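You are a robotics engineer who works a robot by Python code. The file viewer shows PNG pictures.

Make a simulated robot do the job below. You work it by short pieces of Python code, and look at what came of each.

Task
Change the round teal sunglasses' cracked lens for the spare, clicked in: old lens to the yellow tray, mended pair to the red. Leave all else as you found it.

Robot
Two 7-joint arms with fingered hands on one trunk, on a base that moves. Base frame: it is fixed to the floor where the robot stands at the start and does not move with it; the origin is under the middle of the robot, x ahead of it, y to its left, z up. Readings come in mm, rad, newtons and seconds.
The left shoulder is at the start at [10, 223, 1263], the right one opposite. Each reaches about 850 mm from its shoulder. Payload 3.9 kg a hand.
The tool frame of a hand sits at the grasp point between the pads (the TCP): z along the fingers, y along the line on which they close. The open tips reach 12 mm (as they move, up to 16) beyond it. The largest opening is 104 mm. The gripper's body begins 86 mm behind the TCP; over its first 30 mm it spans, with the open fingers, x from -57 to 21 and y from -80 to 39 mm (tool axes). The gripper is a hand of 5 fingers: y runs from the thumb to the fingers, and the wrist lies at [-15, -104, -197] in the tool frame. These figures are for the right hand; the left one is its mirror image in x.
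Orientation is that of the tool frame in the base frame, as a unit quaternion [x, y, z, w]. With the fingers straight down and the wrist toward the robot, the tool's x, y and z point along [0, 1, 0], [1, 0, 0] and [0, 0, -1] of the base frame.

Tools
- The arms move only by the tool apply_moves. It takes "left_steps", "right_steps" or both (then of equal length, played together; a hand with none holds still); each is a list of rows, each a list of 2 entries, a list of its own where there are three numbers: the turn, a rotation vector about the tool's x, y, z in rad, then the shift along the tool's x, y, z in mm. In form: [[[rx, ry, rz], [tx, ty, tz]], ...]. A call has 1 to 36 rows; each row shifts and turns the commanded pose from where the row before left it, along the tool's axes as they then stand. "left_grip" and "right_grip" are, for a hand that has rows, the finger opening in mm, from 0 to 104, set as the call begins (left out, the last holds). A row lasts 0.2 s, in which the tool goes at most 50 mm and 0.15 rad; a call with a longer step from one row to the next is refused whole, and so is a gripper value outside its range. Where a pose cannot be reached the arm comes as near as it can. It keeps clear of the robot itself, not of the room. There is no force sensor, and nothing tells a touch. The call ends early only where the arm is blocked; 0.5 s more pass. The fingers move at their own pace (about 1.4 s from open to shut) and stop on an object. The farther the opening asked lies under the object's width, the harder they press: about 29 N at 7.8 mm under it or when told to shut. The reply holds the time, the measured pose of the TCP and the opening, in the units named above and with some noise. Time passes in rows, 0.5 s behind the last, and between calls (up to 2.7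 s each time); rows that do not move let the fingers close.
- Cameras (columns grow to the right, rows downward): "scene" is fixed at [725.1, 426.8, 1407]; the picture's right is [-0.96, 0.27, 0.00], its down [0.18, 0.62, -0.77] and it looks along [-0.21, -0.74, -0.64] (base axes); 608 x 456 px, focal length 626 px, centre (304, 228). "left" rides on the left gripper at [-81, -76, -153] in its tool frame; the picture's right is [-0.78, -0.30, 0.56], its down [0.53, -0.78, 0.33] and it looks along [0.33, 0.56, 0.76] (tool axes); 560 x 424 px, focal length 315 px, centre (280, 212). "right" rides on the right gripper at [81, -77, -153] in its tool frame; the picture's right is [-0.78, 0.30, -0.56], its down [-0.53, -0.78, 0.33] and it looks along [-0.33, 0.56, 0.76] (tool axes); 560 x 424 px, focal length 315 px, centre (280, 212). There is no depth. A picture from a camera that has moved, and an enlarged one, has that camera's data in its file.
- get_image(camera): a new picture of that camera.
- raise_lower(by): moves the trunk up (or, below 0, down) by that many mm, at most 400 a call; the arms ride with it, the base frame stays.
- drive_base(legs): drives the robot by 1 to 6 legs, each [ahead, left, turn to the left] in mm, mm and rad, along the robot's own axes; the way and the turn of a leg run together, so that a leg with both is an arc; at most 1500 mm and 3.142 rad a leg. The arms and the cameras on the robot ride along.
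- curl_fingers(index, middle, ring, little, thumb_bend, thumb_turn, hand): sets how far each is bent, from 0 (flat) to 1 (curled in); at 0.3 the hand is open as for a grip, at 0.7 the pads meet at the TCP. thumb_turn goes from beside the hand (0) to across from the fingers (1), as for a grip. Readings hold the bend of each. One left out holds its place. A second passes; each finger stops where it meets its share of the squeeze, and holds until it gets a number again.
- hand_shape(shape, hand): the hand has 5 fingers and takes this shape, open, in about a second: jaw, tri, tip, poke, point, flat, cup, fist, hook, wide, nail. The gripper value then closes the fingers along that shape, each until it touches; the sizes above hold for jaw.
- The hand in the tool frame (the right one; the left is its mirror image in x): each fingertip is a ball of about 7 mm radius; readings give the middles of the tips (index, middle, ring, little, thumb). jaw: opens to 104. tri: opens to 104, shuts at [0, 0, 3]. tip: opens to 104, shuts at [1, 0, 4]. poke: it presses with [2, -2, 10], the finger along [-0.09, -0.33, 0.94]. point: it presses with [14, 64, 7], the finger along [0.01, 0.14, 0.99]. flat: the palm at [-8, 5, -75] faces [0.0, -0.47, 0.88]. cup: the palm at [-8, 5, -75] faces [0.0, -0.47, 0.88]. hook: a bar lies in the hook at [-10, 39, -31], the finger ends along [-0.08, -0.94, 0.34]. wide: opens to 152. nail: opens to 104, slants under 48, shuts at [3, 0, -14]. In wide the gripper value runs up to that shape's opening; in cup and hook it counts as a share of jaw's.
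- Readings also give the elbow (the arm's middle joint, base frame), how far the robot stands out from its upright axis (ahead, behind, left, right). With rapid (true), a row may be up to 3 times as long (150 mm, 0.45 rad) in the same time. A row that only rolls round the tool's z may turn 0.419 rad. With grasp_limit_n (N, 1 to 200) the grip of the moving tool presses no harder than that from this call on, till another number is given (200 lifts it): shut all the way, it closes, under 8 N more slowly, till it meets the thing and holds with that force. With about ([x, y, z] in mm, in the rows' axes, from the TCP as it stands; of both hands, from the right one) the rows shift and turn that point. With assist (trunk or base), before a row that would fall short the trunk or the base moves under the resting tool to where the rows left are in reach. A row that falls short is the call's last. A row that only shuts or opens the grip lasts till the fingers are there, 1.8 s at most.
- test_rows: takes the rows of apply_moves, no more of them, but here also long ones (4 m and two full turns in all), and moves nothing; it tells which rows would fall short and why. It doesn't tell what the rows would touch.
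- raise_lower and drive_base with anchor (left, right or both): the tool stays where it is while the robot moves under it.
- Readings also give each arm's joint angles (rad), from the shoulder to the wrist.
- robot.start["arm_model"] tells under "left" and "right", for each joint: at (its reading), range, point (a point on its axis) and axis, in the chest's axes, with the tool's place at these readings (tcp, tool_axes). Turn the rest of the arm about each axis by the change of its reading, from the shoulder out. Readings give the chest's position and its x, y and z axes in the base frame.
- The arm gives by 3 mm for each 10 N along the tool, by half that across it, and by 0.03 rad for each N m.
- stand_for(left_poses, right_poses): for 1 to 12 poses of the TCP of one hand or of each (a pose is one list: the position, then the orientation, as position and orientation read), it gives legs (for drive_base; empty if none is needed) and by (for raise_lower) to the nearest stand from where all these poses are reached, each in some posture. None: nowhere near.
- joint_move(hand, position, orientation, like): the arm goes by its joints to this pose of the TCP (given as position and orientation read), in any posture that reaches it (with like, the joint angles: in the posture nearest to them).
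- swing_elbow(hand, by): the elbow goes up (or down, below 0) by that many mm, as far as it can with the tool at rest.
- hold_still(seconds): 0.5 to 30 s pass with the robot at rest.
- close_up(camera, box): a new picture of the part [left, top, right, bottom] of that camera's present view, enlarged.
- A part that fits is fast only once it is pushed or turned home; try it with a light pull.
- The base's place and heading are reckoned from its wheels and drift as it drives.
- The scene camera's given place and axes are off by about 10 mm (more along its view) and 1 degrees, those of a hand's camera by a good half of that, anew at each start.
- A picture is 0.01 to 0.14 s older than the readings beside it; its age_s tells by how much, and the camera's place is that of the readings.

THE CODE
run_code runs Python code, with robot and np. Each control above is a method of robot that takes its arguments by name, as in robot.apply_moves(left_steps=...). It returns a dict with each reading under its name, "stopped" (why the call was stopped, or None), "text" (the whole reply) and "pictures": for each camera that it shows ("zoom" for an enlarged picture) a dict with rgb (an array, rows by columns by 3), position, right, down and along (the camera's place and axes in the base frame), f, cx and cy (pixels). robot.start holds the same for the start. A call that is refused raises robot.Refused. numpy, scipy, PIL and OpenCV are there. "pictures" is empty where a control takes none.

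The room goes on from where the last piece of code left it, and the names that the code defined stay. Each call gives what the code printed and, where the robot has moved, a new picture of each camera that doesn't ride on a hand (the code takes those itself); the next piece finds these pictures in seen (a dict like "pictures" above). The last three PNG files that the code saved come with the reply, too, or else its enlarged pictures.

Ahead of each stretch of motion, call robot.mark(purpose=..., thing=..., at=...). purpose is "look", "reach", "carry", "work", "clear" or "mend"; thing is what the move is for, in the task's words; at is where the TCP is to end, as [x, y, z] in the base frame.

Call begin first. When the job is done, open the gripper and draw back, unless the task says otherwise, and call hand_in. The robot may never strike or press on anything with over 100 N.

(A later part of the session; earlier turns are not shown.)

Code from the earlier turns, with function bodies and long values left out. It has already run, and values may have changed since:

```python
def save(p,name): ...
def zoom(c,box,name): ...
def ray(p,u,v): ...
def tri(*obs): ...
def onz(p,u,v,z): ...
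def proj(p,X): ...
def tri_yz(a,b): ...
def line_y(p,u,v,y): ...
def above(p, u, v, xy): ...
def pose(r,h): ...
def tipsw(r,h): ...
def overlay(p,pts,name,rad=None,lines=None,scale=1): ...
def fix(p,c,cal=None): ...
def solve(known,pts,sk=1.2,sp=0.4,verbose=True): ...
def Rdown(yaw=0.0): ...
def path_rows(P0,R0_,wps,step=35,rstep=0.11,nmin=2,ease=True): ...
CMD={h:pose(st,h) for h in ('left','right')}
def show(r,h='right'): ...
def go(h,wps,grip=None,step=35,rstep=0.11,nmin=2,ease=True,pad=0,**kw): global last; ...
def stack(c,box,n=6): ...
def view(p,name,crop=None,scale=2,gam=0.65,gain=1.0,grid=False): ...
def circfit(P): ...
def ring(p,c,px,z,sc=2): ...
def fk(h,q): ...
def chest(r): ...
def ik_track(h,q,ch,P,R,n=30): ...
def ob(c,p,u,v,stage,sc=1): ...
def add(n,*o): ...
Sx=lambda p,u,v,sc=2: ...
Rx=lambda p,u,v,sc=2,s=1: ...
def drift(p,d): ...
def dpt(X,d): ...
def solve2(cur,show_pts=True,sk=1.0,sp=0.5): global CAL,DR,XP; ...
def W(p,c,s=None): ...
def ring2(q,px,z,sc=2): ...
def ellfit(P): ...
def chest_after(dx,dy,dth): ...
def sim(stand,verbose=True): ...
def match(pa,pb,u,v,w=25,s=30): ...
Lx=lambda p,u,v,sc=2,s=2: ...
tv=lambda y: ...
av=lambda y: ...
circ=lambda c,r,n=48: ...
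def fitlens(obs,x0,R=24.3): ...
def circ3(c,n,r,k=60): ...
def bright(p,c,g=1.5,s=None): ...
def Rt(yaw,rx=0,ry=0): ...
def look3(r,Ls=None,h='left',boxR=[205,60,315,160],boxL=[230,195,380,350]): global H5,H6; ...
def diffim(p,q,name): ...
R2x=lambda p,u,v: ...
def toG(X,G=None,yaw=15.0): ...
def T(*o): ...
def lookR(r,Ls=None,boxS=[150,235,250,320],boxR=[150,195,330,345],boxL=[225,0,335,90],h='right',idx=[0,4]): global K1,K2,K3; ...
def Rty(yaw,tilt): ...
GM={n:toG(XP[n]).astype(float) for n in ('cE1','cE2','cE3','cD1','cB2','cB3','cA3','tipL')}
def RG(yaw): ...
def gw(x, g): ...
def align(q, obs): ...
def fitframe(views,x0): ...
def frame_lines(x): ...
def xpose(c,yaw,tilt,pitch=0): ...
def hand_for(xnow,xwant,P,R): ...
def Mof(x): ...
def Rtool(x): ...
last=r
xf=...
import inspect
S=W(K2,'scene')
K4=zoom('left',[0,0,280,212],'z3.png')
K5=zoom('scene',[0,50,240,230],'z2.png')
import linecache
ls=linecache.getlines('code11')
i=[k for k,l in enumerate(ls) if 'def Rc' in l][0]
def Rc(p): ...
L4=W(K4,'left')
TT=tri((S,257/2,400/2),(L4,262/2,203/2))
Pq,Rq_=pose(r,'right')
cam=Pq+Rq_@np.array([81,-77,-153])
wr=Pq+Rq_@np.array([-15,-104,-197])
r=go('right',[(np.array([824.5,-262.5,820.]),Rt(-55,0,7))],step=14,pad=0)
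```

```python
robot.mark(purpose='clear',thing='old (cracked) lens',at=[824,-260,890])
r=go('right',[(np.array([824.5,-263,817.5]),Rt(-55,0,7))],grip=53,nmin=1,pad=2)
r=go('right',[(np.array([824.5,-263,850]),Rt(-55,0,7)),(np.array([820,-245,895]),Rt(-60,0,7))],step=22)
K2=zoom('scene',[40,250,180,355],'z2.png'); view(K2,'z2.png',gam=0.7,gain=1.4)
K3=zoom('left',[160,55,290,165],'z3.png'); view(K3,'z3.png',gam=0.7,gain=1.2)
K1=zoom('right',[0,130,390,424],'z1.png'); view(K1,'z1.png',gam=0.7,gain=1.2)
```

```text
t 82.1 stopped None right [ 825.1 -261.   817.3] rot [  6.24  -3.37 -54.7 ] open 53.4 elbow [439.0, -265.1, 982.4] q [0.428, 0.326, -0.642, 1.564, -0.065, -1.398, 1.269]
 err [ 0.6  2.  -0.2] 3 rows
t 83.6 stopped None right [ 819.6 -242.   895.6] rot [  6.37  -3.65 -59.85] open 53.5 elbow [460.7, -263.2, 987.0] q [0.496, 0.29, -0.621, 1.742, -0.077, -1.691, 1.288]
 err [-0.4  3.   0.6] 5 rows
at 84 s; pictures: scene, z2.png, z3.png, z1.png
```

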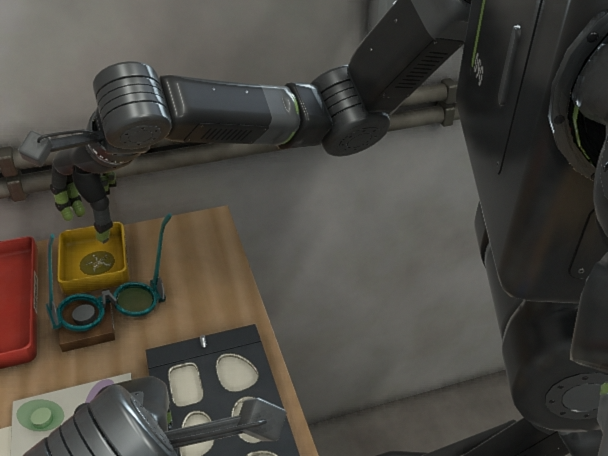

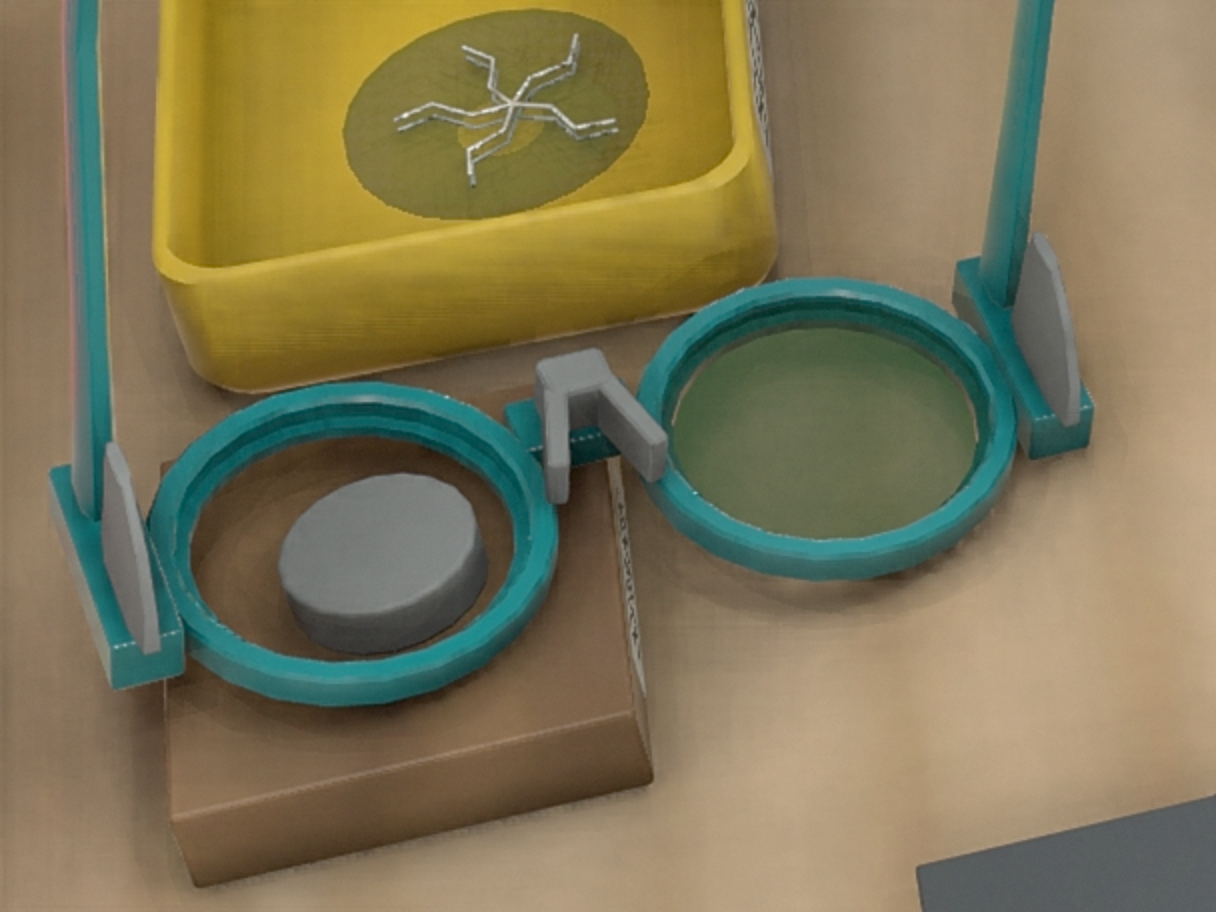

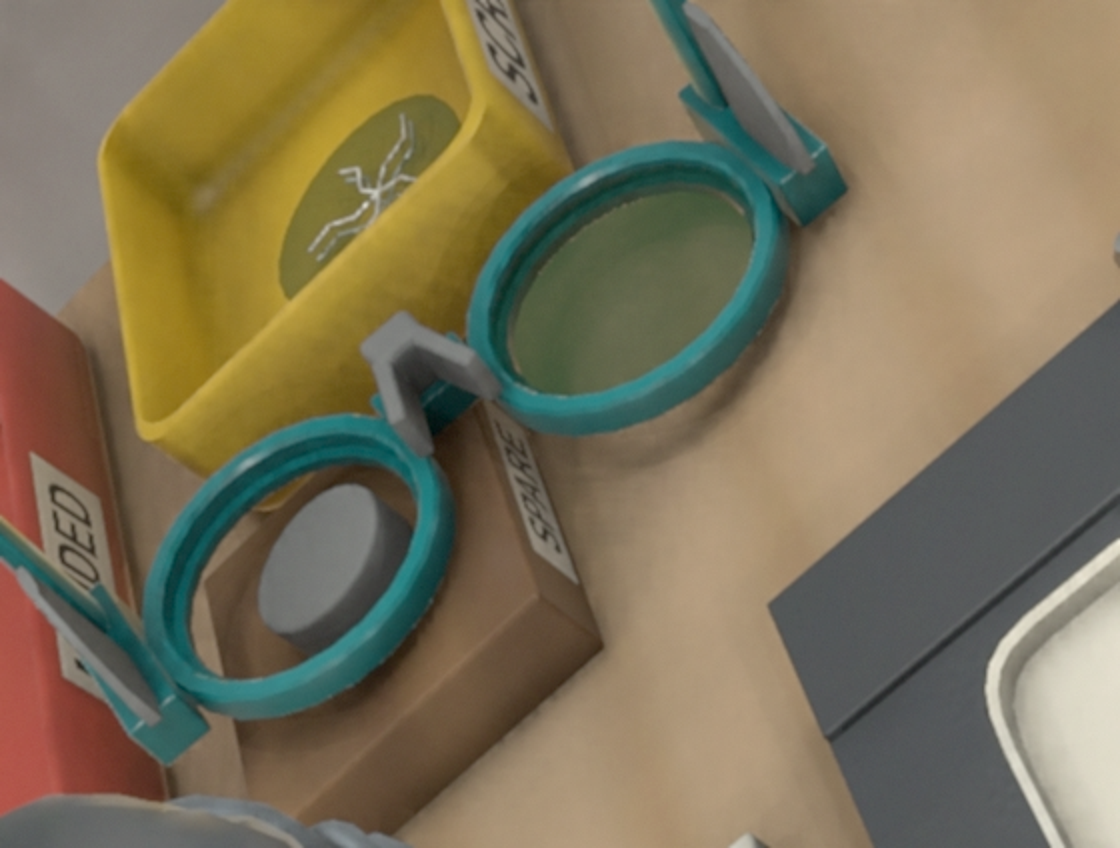

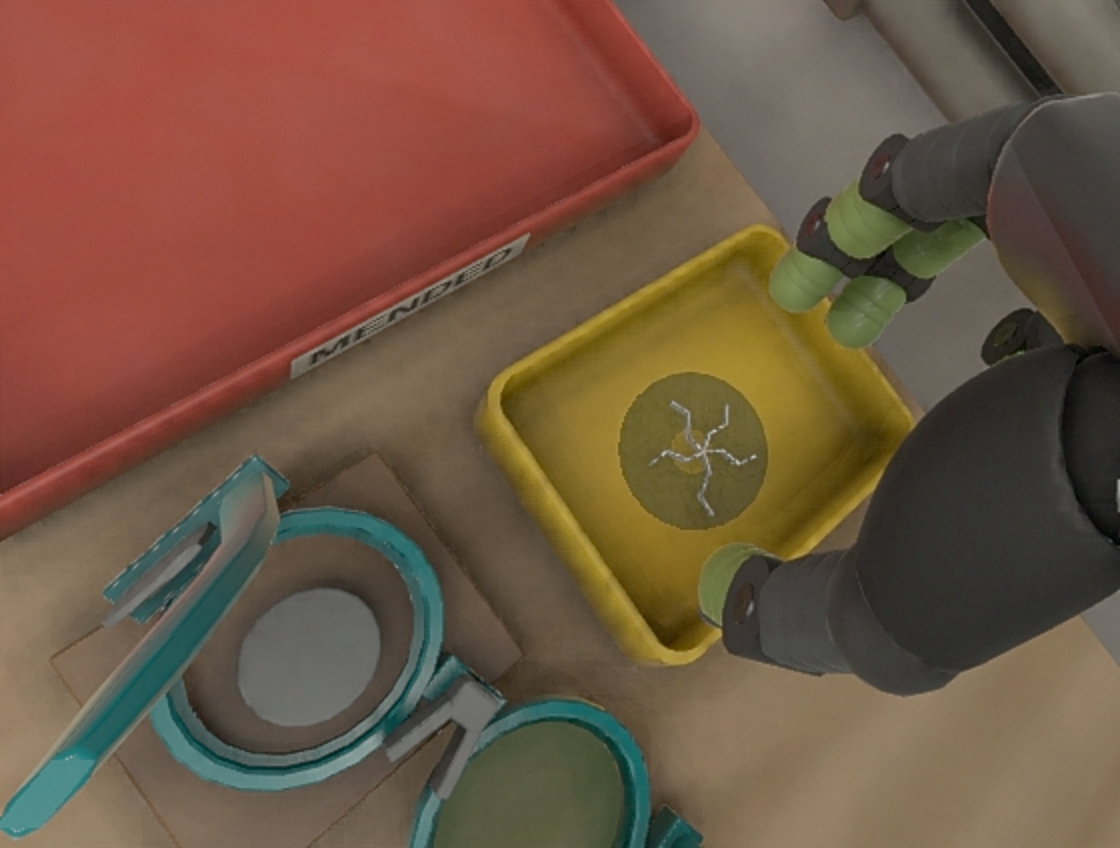

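```python
S=W(K2,'scene'); Lq=W(K3,'left'); Rq=W(K1,'right')
dS=dict(Lo_m1=(111,648),Lo_m0=(115,688),Li_m1=(181,632),Li_m0=(185,672),Lo_p1=(51,468),Ri_m1=(1030,420),Ri_m0=(1031,457),Ro_m1=(1093,405),Ro_m0=(1089,443),Ri_p1=(956,262),ap_p=(537,362),ap_m=(597,349),br_p=(505,404))
dL=dict(Lo_m0=(167,764),Li_m0=(208,727),Ri_m0=(803,225),Ro_m0=(847,187),Ro_m1=(828,148),Ri_m1=(780,186),Ri_p1=(680,92),ap_p=(361,345),ap_m=(402,312))
dR=dict(Lo_p1=(256,456),Lo_m1=(105,596),br_p=(452,657),ap_p=(466,680),ap_m=(498,703))
x1=fitframe([(S,dS)],xf); x2=fitframe([(S,dS),(Lq,dL),(Rq,dR)],xf)
xf=x2
print(gw(xf,GM['tipL']), gw(xf,np.array([-99.8,-4.2,146])))
print('nose',gw(xf,np.array([-34.8,7,14.5])))
Ls=frame_lines(xf)
overlay(bright(K1,'right',1.3),[],'z1.png',lines=Ls,scale=2); overlay(bright(K2,'scene',1.4),[],'z2.png',lines=Ls,scale=2); overlay(bright(K3,'left',1.2),[],'z3.png',lines=Ls,scale=2)
```

```text
centre [ 845.  -150.9  825.2] yaw -75.8 a rises 11.1 t rises 7.9 res [ 0.5 -0.1  0.2  0.1 -0.2 -0.1 -0.7  0.1  0.1  0.1  1.  -0.3  0.   0.2
 -0.3 -0.  -0.6  0.3  0.2 -0.3  0.4 -0.1 -0.5  0.   0.1  0.2]
centre [ 845.2 -152.8  823.8] yaw -76.2 a rises 11.0 t rises 8.1 res [ 0.5 -0.6  0.2 -0.4 -0.3 -0.6 -0.7 -0.4  0.3 -0.4  0.9 -0.3 -0.1  0.1
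 -0.4 -0.  -0.7  0.2  0.3 -0.5  0.5 -0.3 -0.4 -0.3  0.2 -0.2  0.9 -0.
  0.8  0.4  0.7  0.   0.2  0.5 -0.5 -0.3  0.4 -0.7  0.1 -0.3  0.9  0.2
  0.4  0.3 -1.5 -0.7 -1.9 -1.1 -0.9 -0.5  0.1  0.  -1.1 -0.2]
[ 840.75762166 -127.85482146  970.87232576] [ 717.53947414 -161.74413861  945.9556184 ]
nose [ 810.73606789 -167.28038283  832.26113782]
at 84 s; pictures: z1.png, z2.png, z3.png
```

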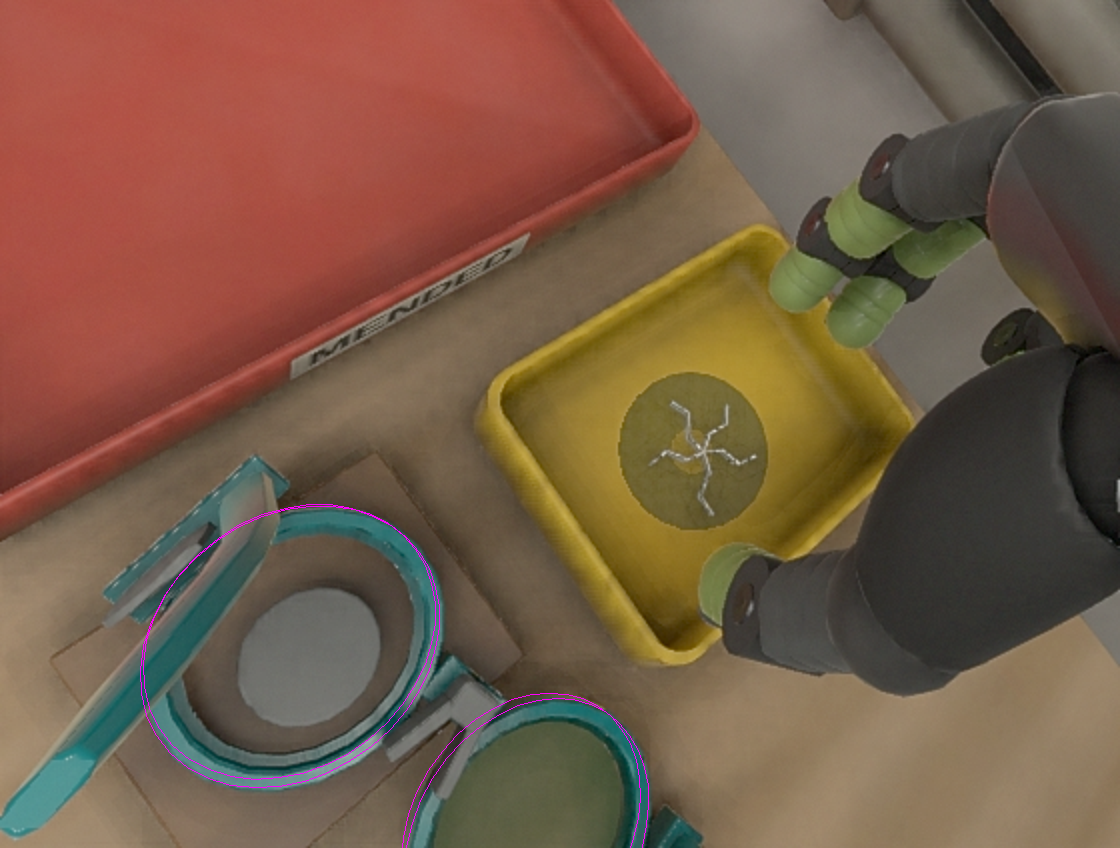

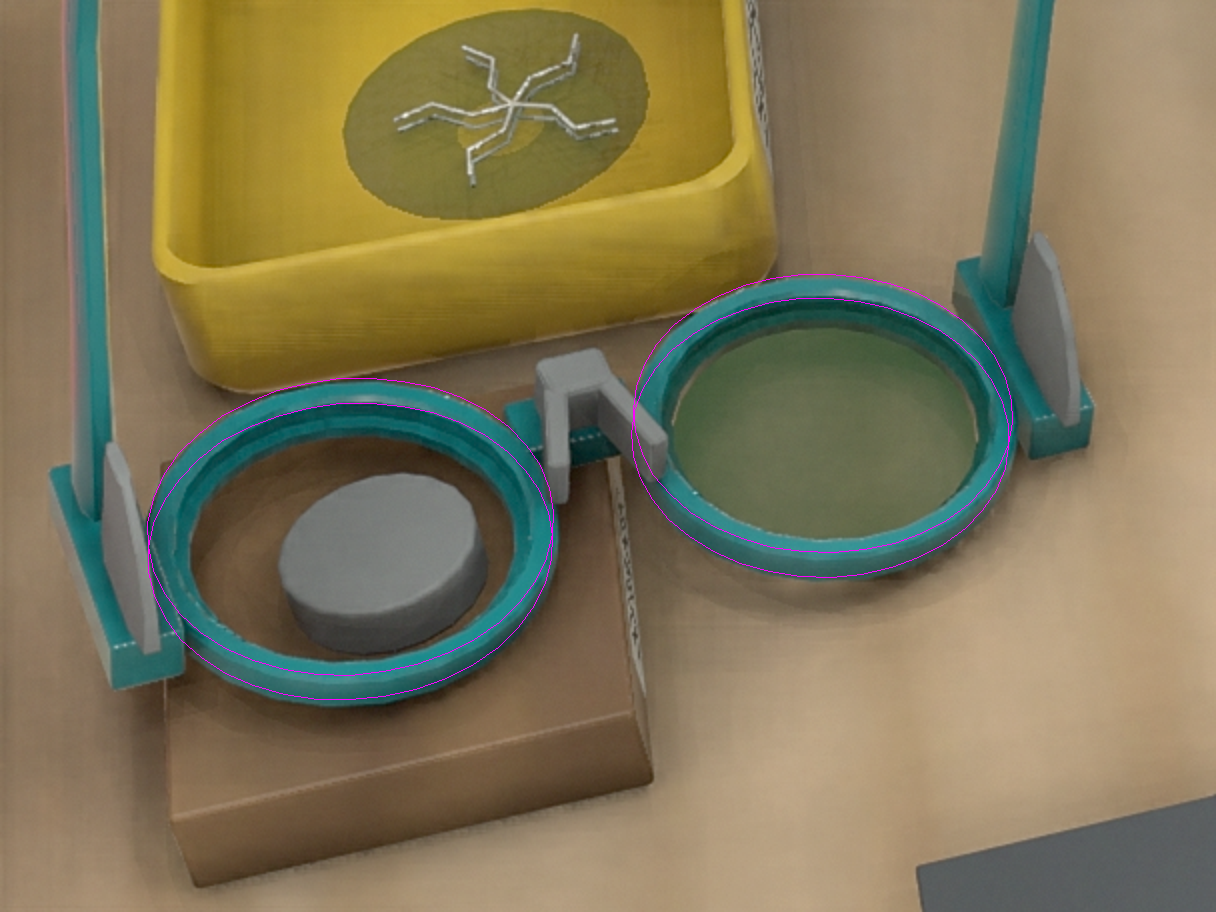

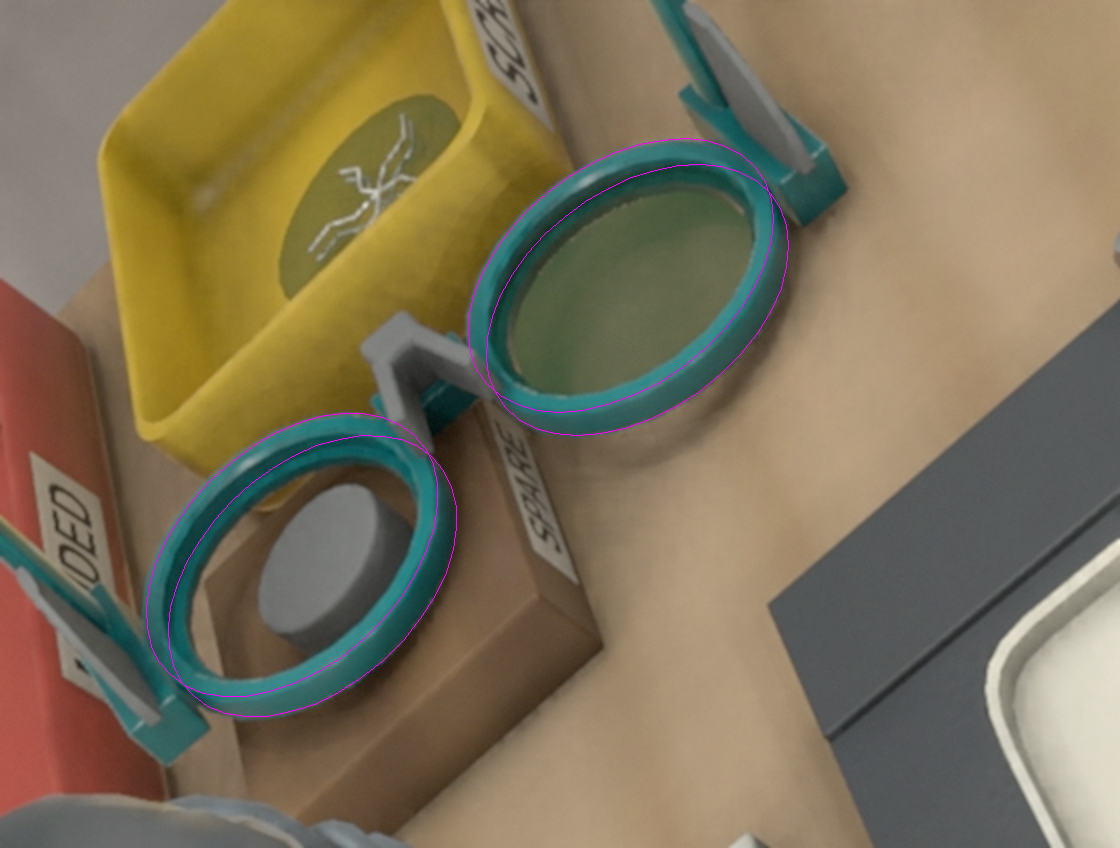

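```python
Rg=Rtool(xf); Pg=gw(xf,np.array([-35.2,10,14.5])); n_=Mof(xf)[:,2]; tt=Mof(xf)[:,1]
print(Pg,np.linalg.det(Rg))
ch=chest(last)
q,e,el,wr=ik_track('right',last['right_joint angles'],ch,Pg,Rg); print(q.round(2),e,el,wr)
def dseg(X,A,B):
    u=np.clip((X-A)@(B-A)/((B-A)@(B-A)),0,1); return np.linalg.norm(X-A-u*(B-A))
tipF=gw(xf,np.array([-99.8,-4.2,146])); print('far tip to forearm',dseg(tipF,el,wr))
Pa=Pg+42*n_
W1=(gw(xf,np.array([-35.2,55,70])),Rg)
print(W1[0],Pa)
rows=path_rows(*CMD['right'],[W1,(Pa,Rg)],25,0.1,2,True); print(len(rows),robot.test_rows(right_steps=rows)['text'][:300])
```

```text
[ 811.06490476 -170.26879493  832.60936102] 1.0
[ 0.39  0.08 -0.8   1.57 -0.48 -1.73  1.71] 8.163514517232825e-14 [ 459.12385406 -188.33468393  964.45833023] [ 728.62482744  -56.33879522 1006.55076963]
far tip to forearm 103.8491358579552
[ 809.41876209 -208.60079235  892.88537771] [ 801.78937398 -166.5361191   873.40190519]
7 every row is in reach
right fingertips at the last pose, as now bent (base frame): [[819.0, -196.0, 876.0], [802.0, -201.0, 872.0], [764.0, -160.0, 922.0], [752.0, -162.0, 926.0], [794.0, -132.0, 865.0]]
at 84 s; pictures: scene
```

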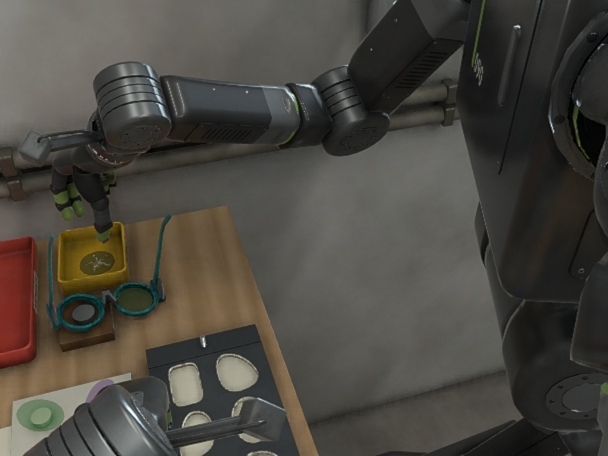

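```python
robot.mark(purpose='reach',thing='round teal sunglasses (nose piece)',at=Pg.round(0).tolist())
r=robot.hand_shape(shape='tip',hand='right')
Pa=Pg+24*n_
r=go('right',[W1,(Pg+42*n_,Rg),(Pa,Rg)],grip=34,step=22,rstep=0.08,pad=1)
Pq,Rq_=pose(r,'right'); print('in frame coords',(Mof(xf).T@(Pq-xf[:3])).round(1)); print(((tipsw(r,'right')-xf[:3])@Mof(xf)).round(1))
lookR(r,frame_lines(xf),boxS=[40,250,180,355],boxR=[170,170,400,345],boxL=[160,55,290,165])
```

```text
t 86.9 stopped None right [ 806.6 -168.1  855.2] rot [  3.84 -13.97 -74.82] open 33.6 elbow [461.6, -196.5, 966.5] q [0.41, 0.096, -0.819, 1.632, -0.461, -1.798, 1.681]
 err [ 0.8  0.  -0.7] 10 rows
in frame coords [-34.5  10.1  37.6]
[[-34.   34.1  33.3]
 [-43.6   6.1  84.2]
 [-59.    3.4  92.2]
 [-70.4   2.7  98.1]
 [-35.  -15.5  35.6]]
at 87 s; pictures: scene, z1.png, z2.png, z3.png
```

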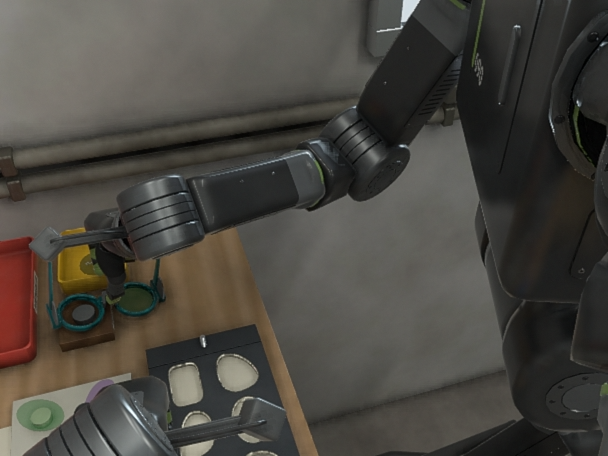

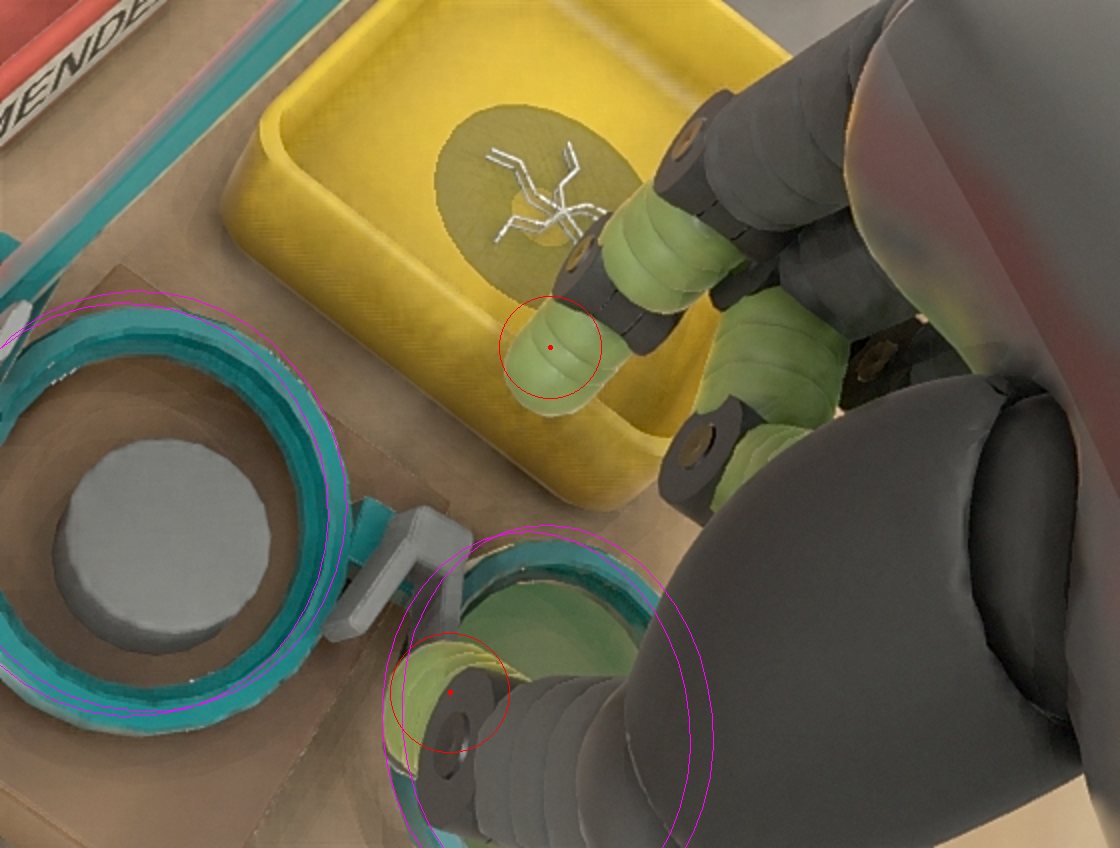

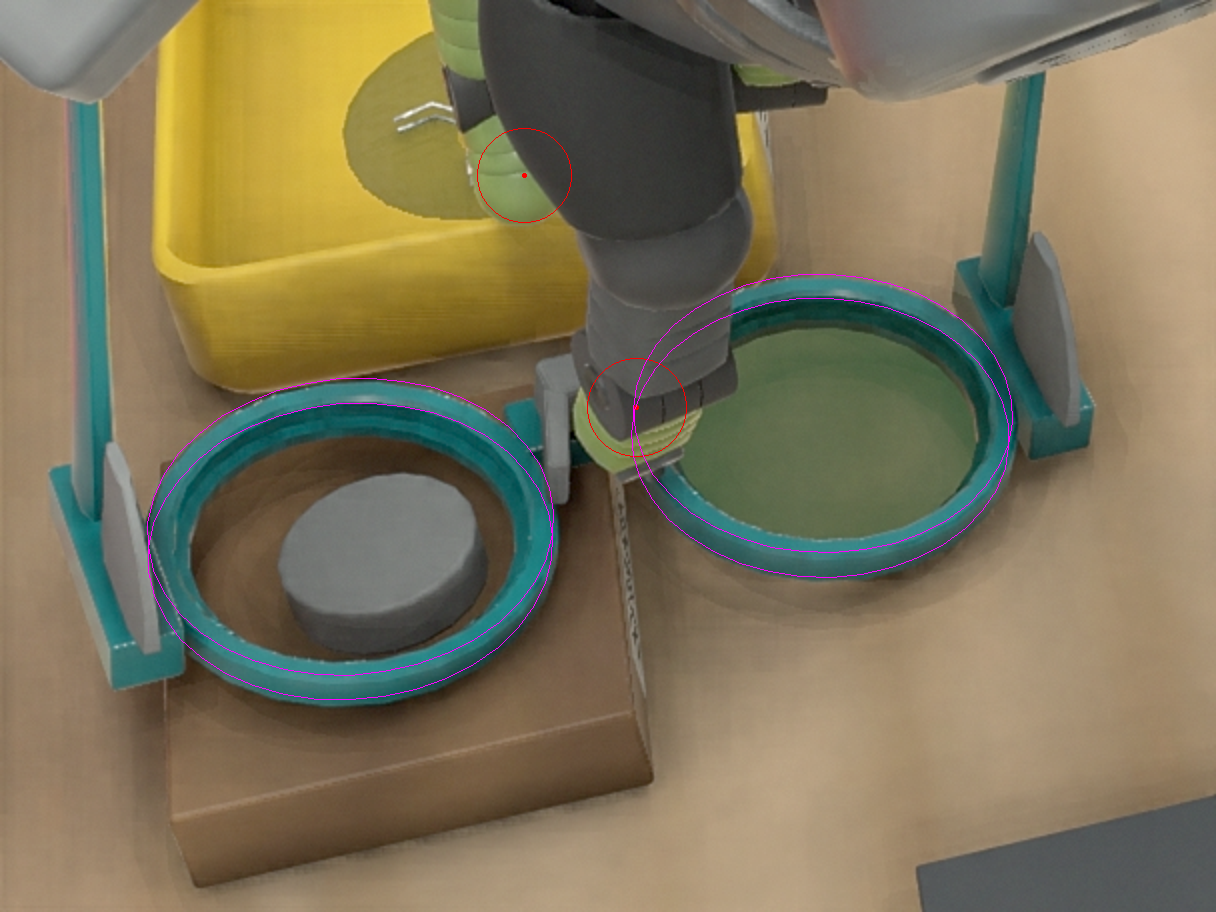

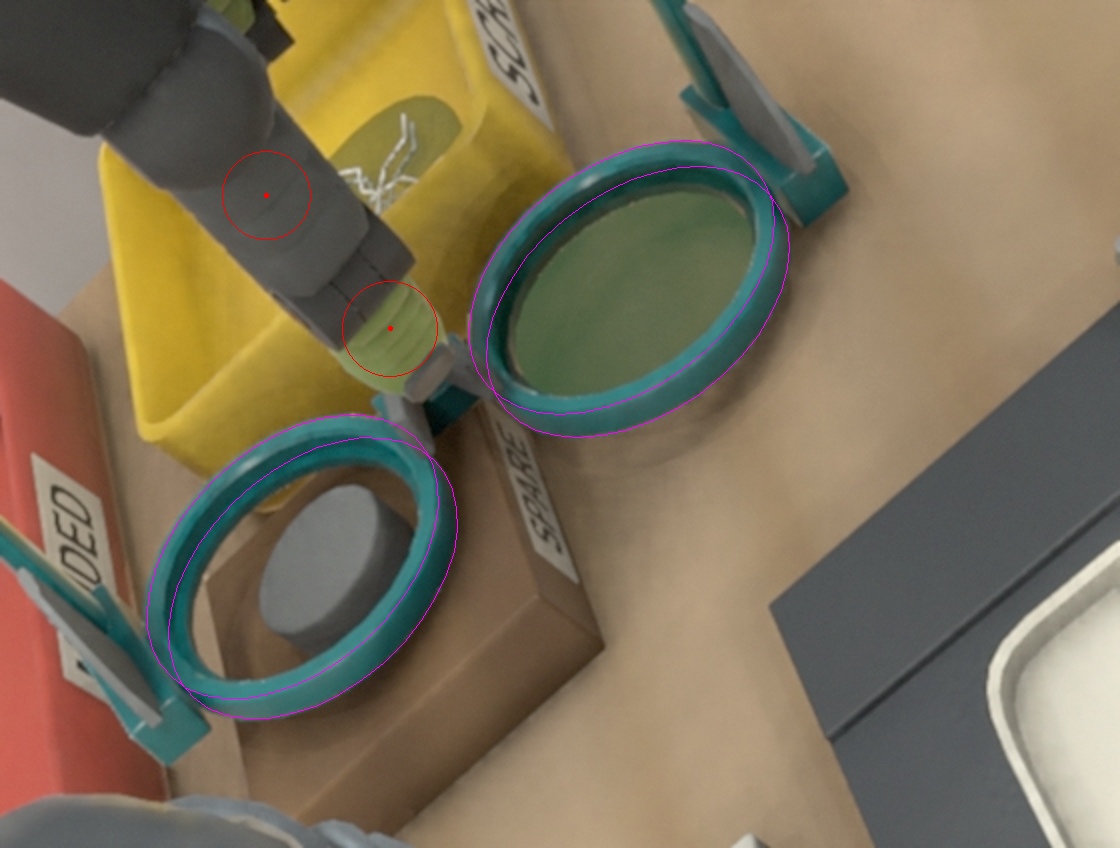

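```python
Pg=gw(xf,np.array([-35.8,9.5,15.0]))
r=go('right',[(Pg,Rg)],step=8,pad=1)
Pq,Rq_=pose(r,'right'); print('in frame coords',(Mof(xf).T@(Pq-xf[:3])).round(1)); print(((tipsw(r,'right')-xf[:3])@Mof(xf)).round(1))
lookR(r,frame_lines(xf),boxS=[40,250,180,355],boxR=[200,200,350,345],boxL=[160,55,290,165])
```

```text
t 88.0 stopped None right [ 809.4 -168.8  833.3] rot [  3.84 -13.97 -74.82] open 33.6 elbow [458.5, -192.2, 965.1] q [0.396, 0.089, -0.819, 1.566, -0.469, -1.735, 1.716]
 err [-0.9  1.1  0.4] 5 rows
in frame coords [-36.3   8.3  15.7]
[[-35.7  32.4  11.3]
 [-45.4   4.3  62.2]
 [-60.7   1.6  70.2]
 [-72.1   1.   76.2]
 [-36.7 -17.3  13.6]]
at 88 s; pictures: scene, z1.png, z2.png, z3.png
```

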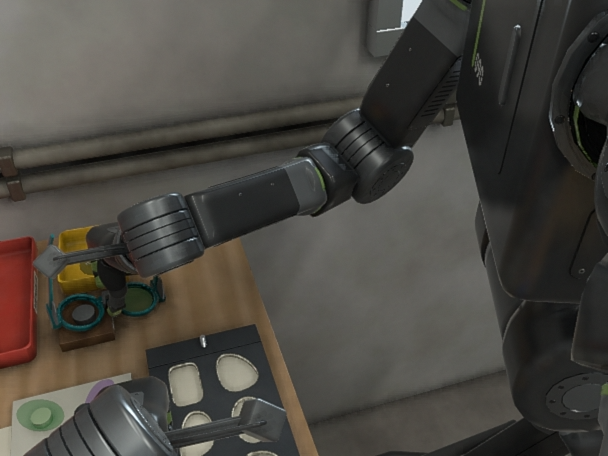

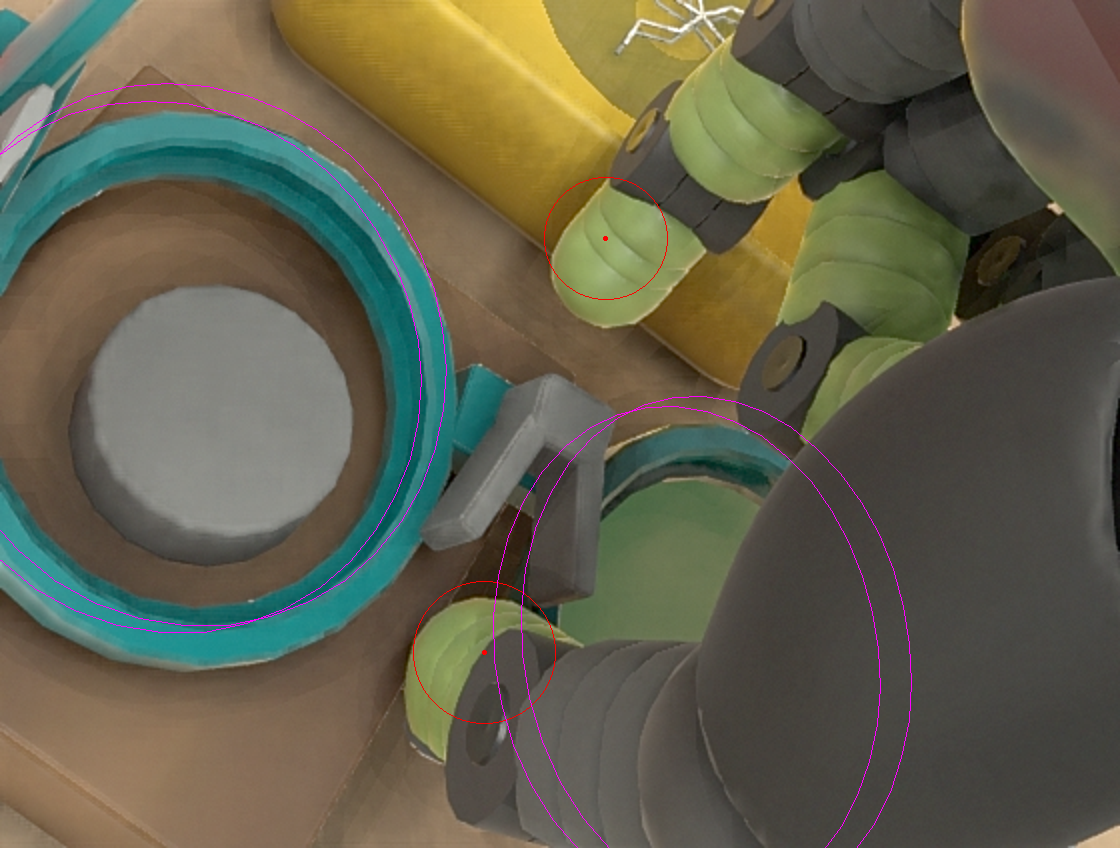

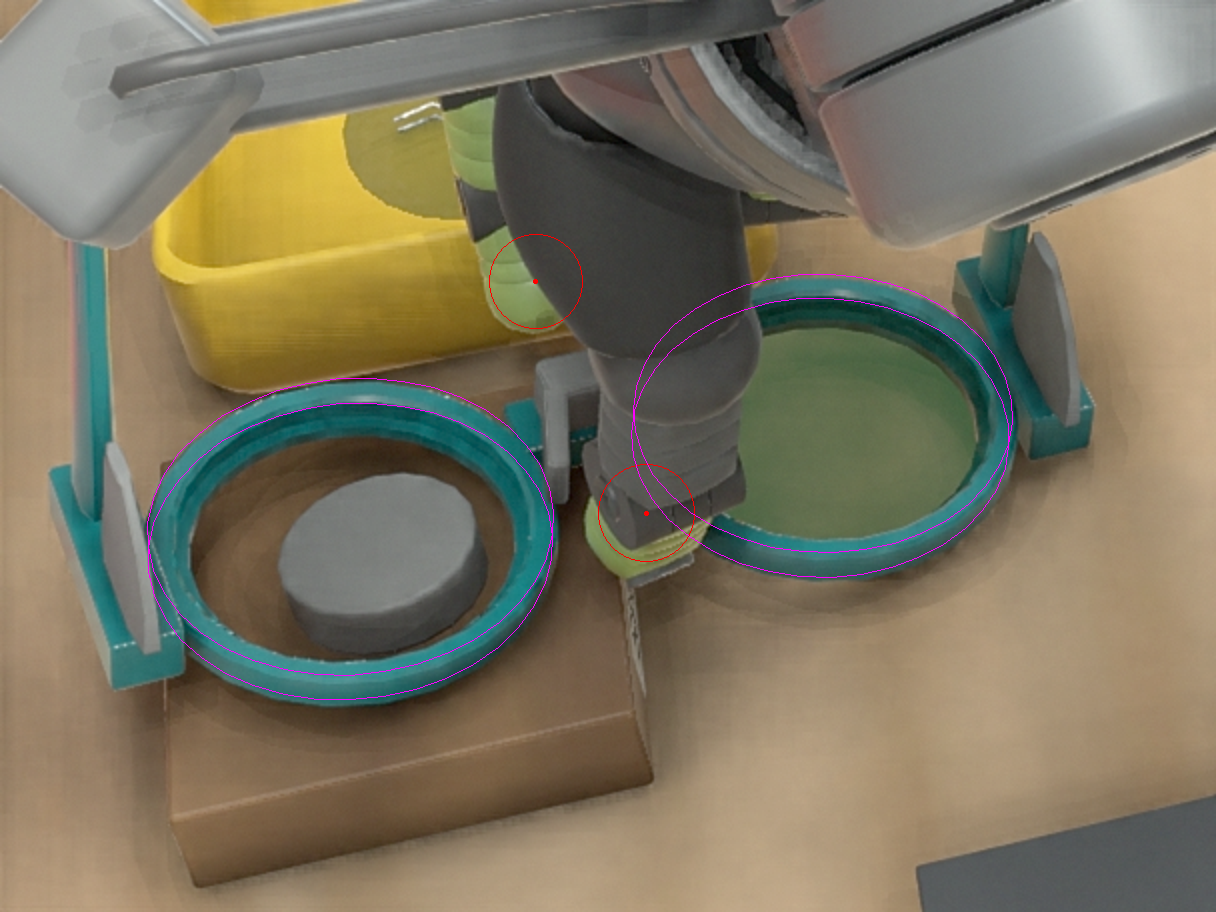

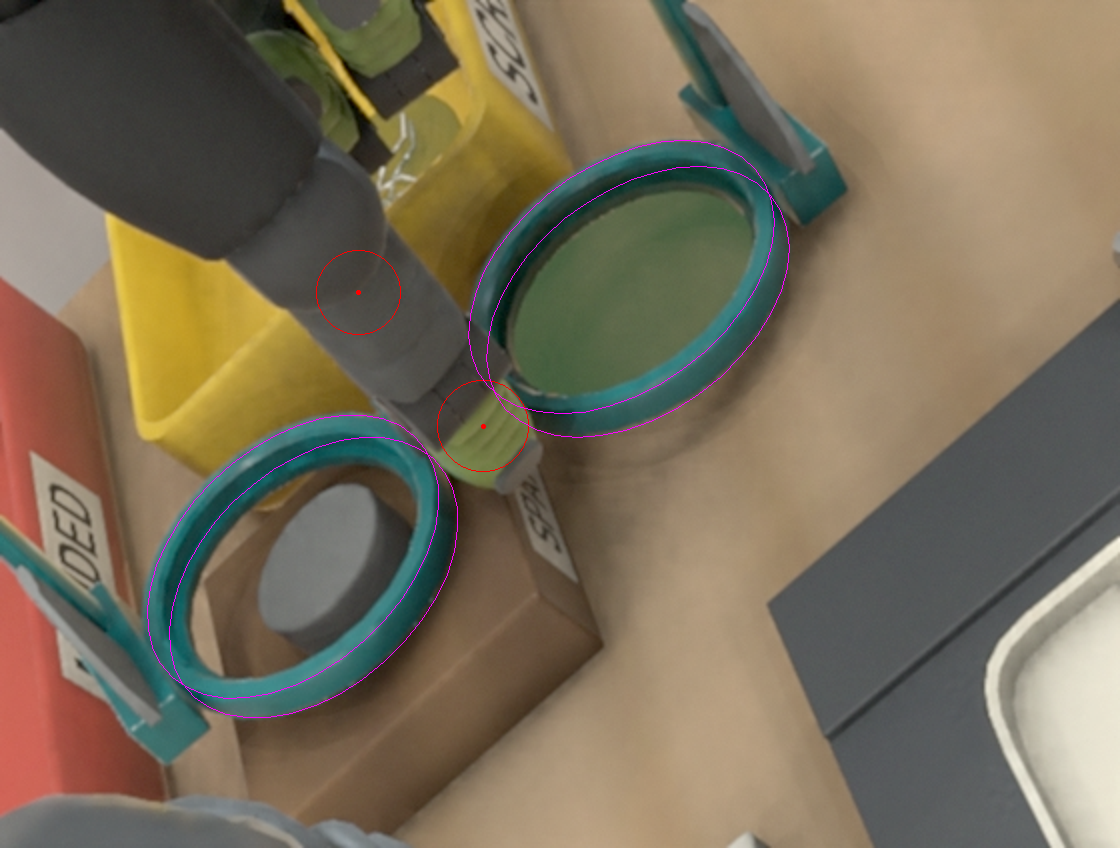

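```python
Pg=gw(xf,np.array([-35.0,10,14.4]))
r=go('right',[(Pg,Rg)],grip=10,nmin=1,pad=4,grasp_limit_n=10)
Pq,Rq_=pose(r,'right'); print('in frame coords',(Mof(xf).T@(Pq-xf[:3])).round(1)); print(((tipsw(r,'right')-xf[:3])@Mof(xf)).round(1))
lookR(r,frame_lines(xf),boxS=[40,250,180,355],boxR=[200,200,350,345],boxL=[160,55,290,165])
```

```text
t 89.5 stopped None right [ 810.4 -169.7  831.5] rot [  3.84 -13.97 -74.82] open 17.6 elbow [460.0, -190.6, 965.6] q [0.398, 0.087, -0.817, 1.559, -0.468, -1.73, 1.716]
 err [-0.9  0.5 -1.1] 5 rows
in frame coords [-35.9   9.1  13.6]
[[-33.   21.3   9.7]
 [-44.5   6.5  66.3]
 [-60.    3.   74.3]
 [-71.6   3.1  79.5]
 [-36.1  -4.9  11. ]]
at 90 s; pictures: scene, z1.png, z2.png, z3.png
```

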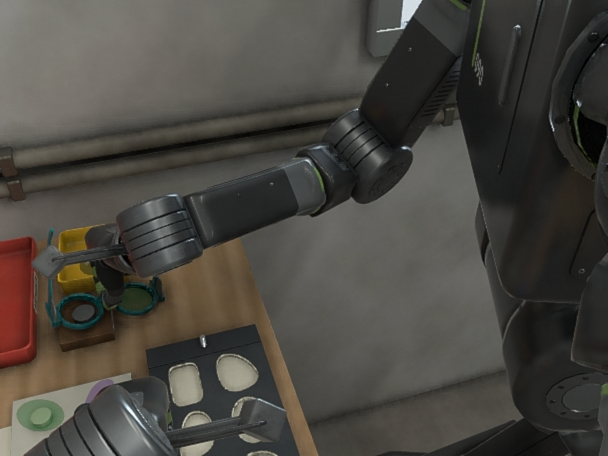

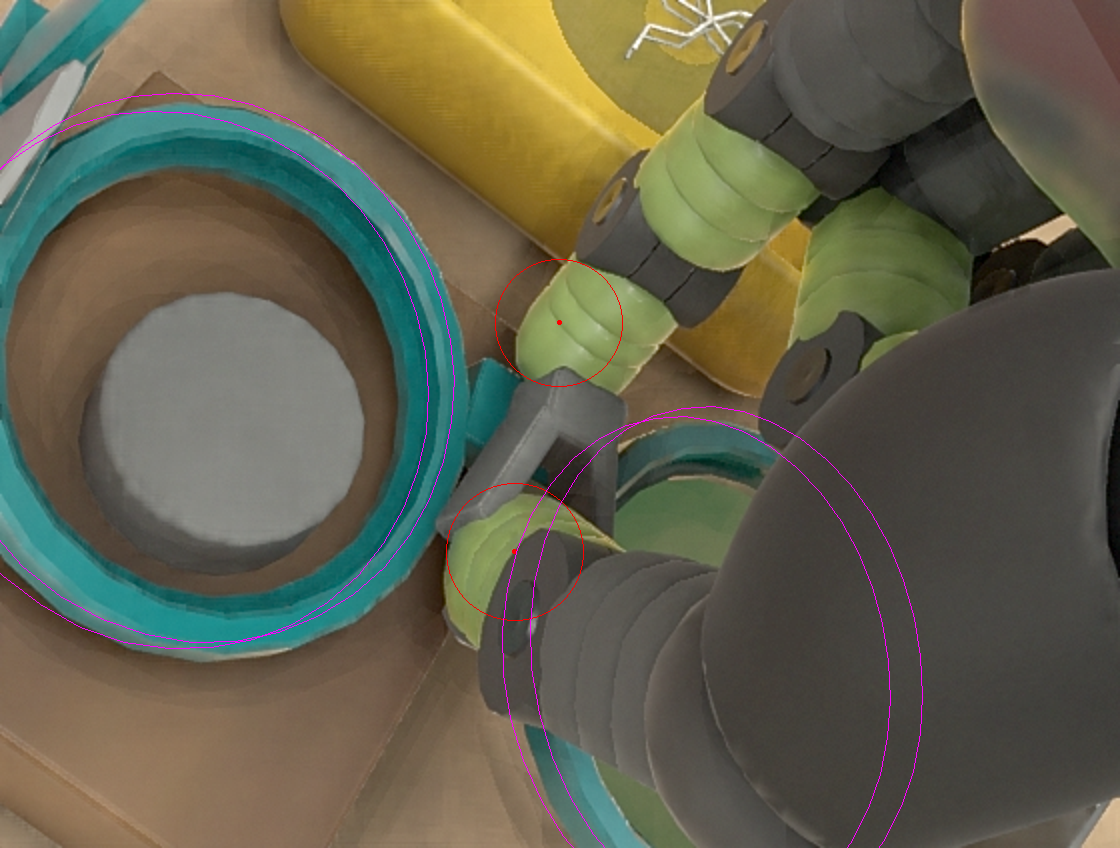

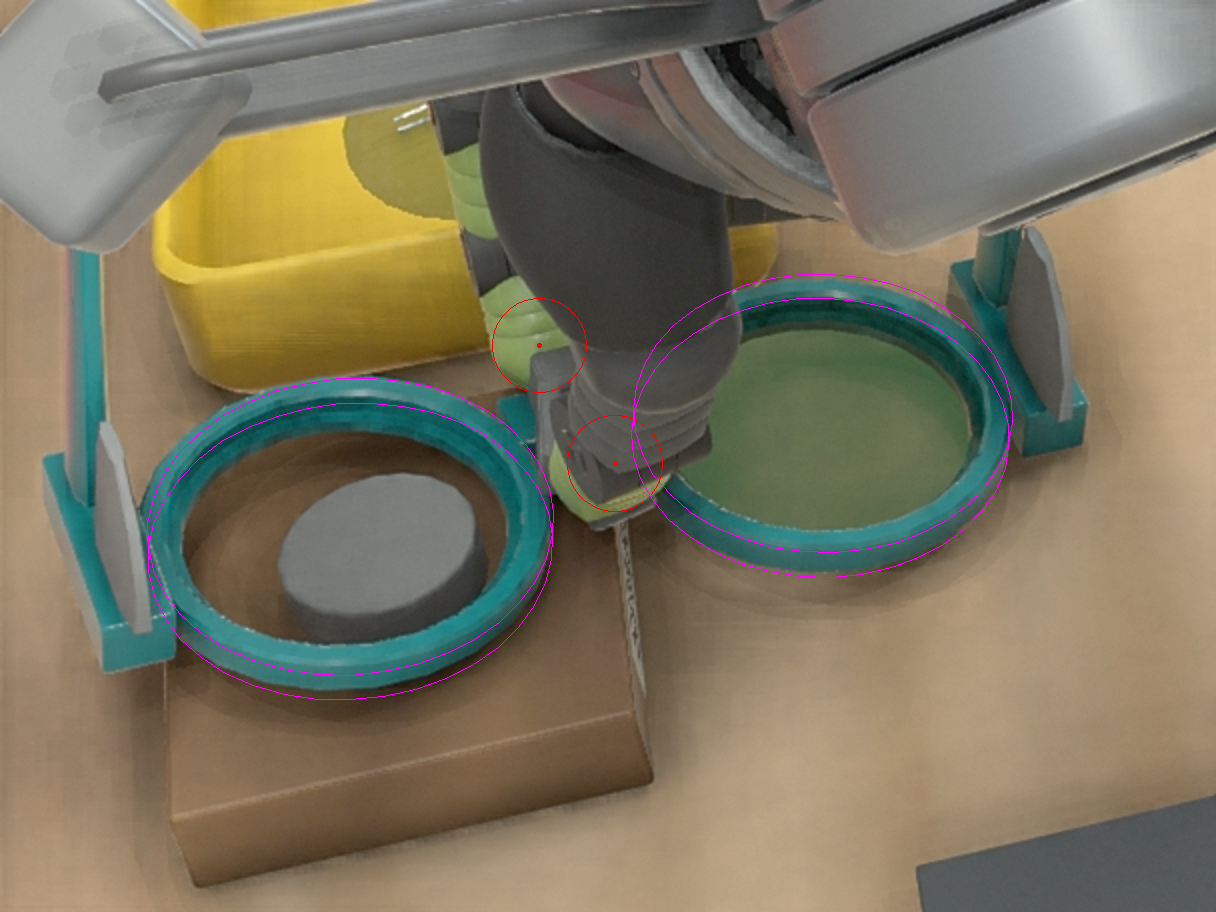

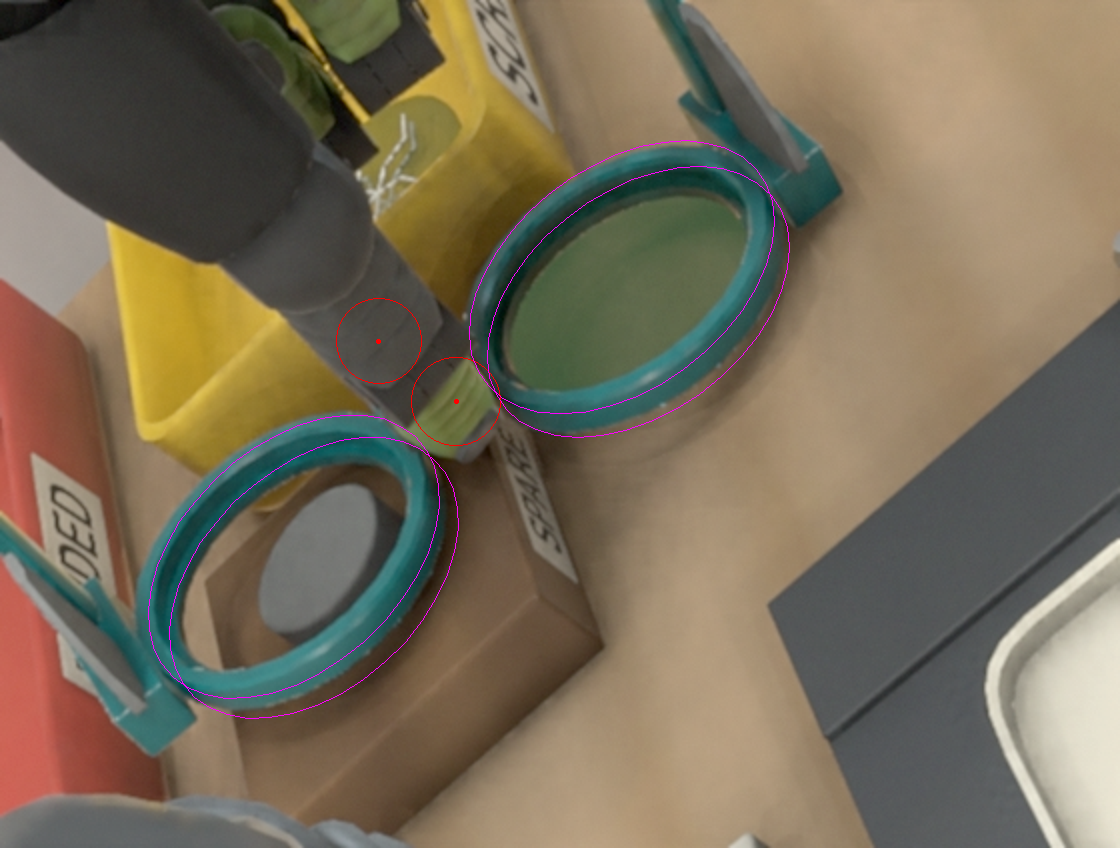

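```python
robot.mark(purpose='carry',thing='round teal sunglasses to the free bench',at=[690,-160,816])
P=CMD['right'][0]
r=go('right',[(P+np.array([-1,2,14]),Rg),(P+np.array([-6,8,44]),Rg)],step=10,pad=0)
print(r['right_fingertips'])
K2=zoom('scene',[30,215,190,335],'z2.png'); view(K2,'z2.png',gam=0.7,gain=1.4)
K3=zoom('left',[130,20,280,145],'z3.png'); view(K3,'z3.png',gam=0.7,gain=1.2)
K1=zoom('right',[150,170,380,345],'z1.png'); view(K1,'z1.png',gam=0.7,gain=1.2)
```

```text
t 91.3 stopped None right [ 804.9 -161.7  876.1] rot [  3.84 -13.97 -74.82] open 14.9 elbow [469.8, -191.9, 971.8] q [0.426, 0.084, -0.817, 1.682, -0.464, -1.859, 1.648]
 err [-0.4  0.5 -0.5] 6 rows
[[0.9, 10.7, 3.0], [-7.6, -2.3, -58.7], [-24.6, -5.2, -64.7], [-36.9, -5.1, -69.5], [-0.1, -14.0, 2.7]]
at 91 s; pictures: scene, z2.png, z3.png, z1.png
```

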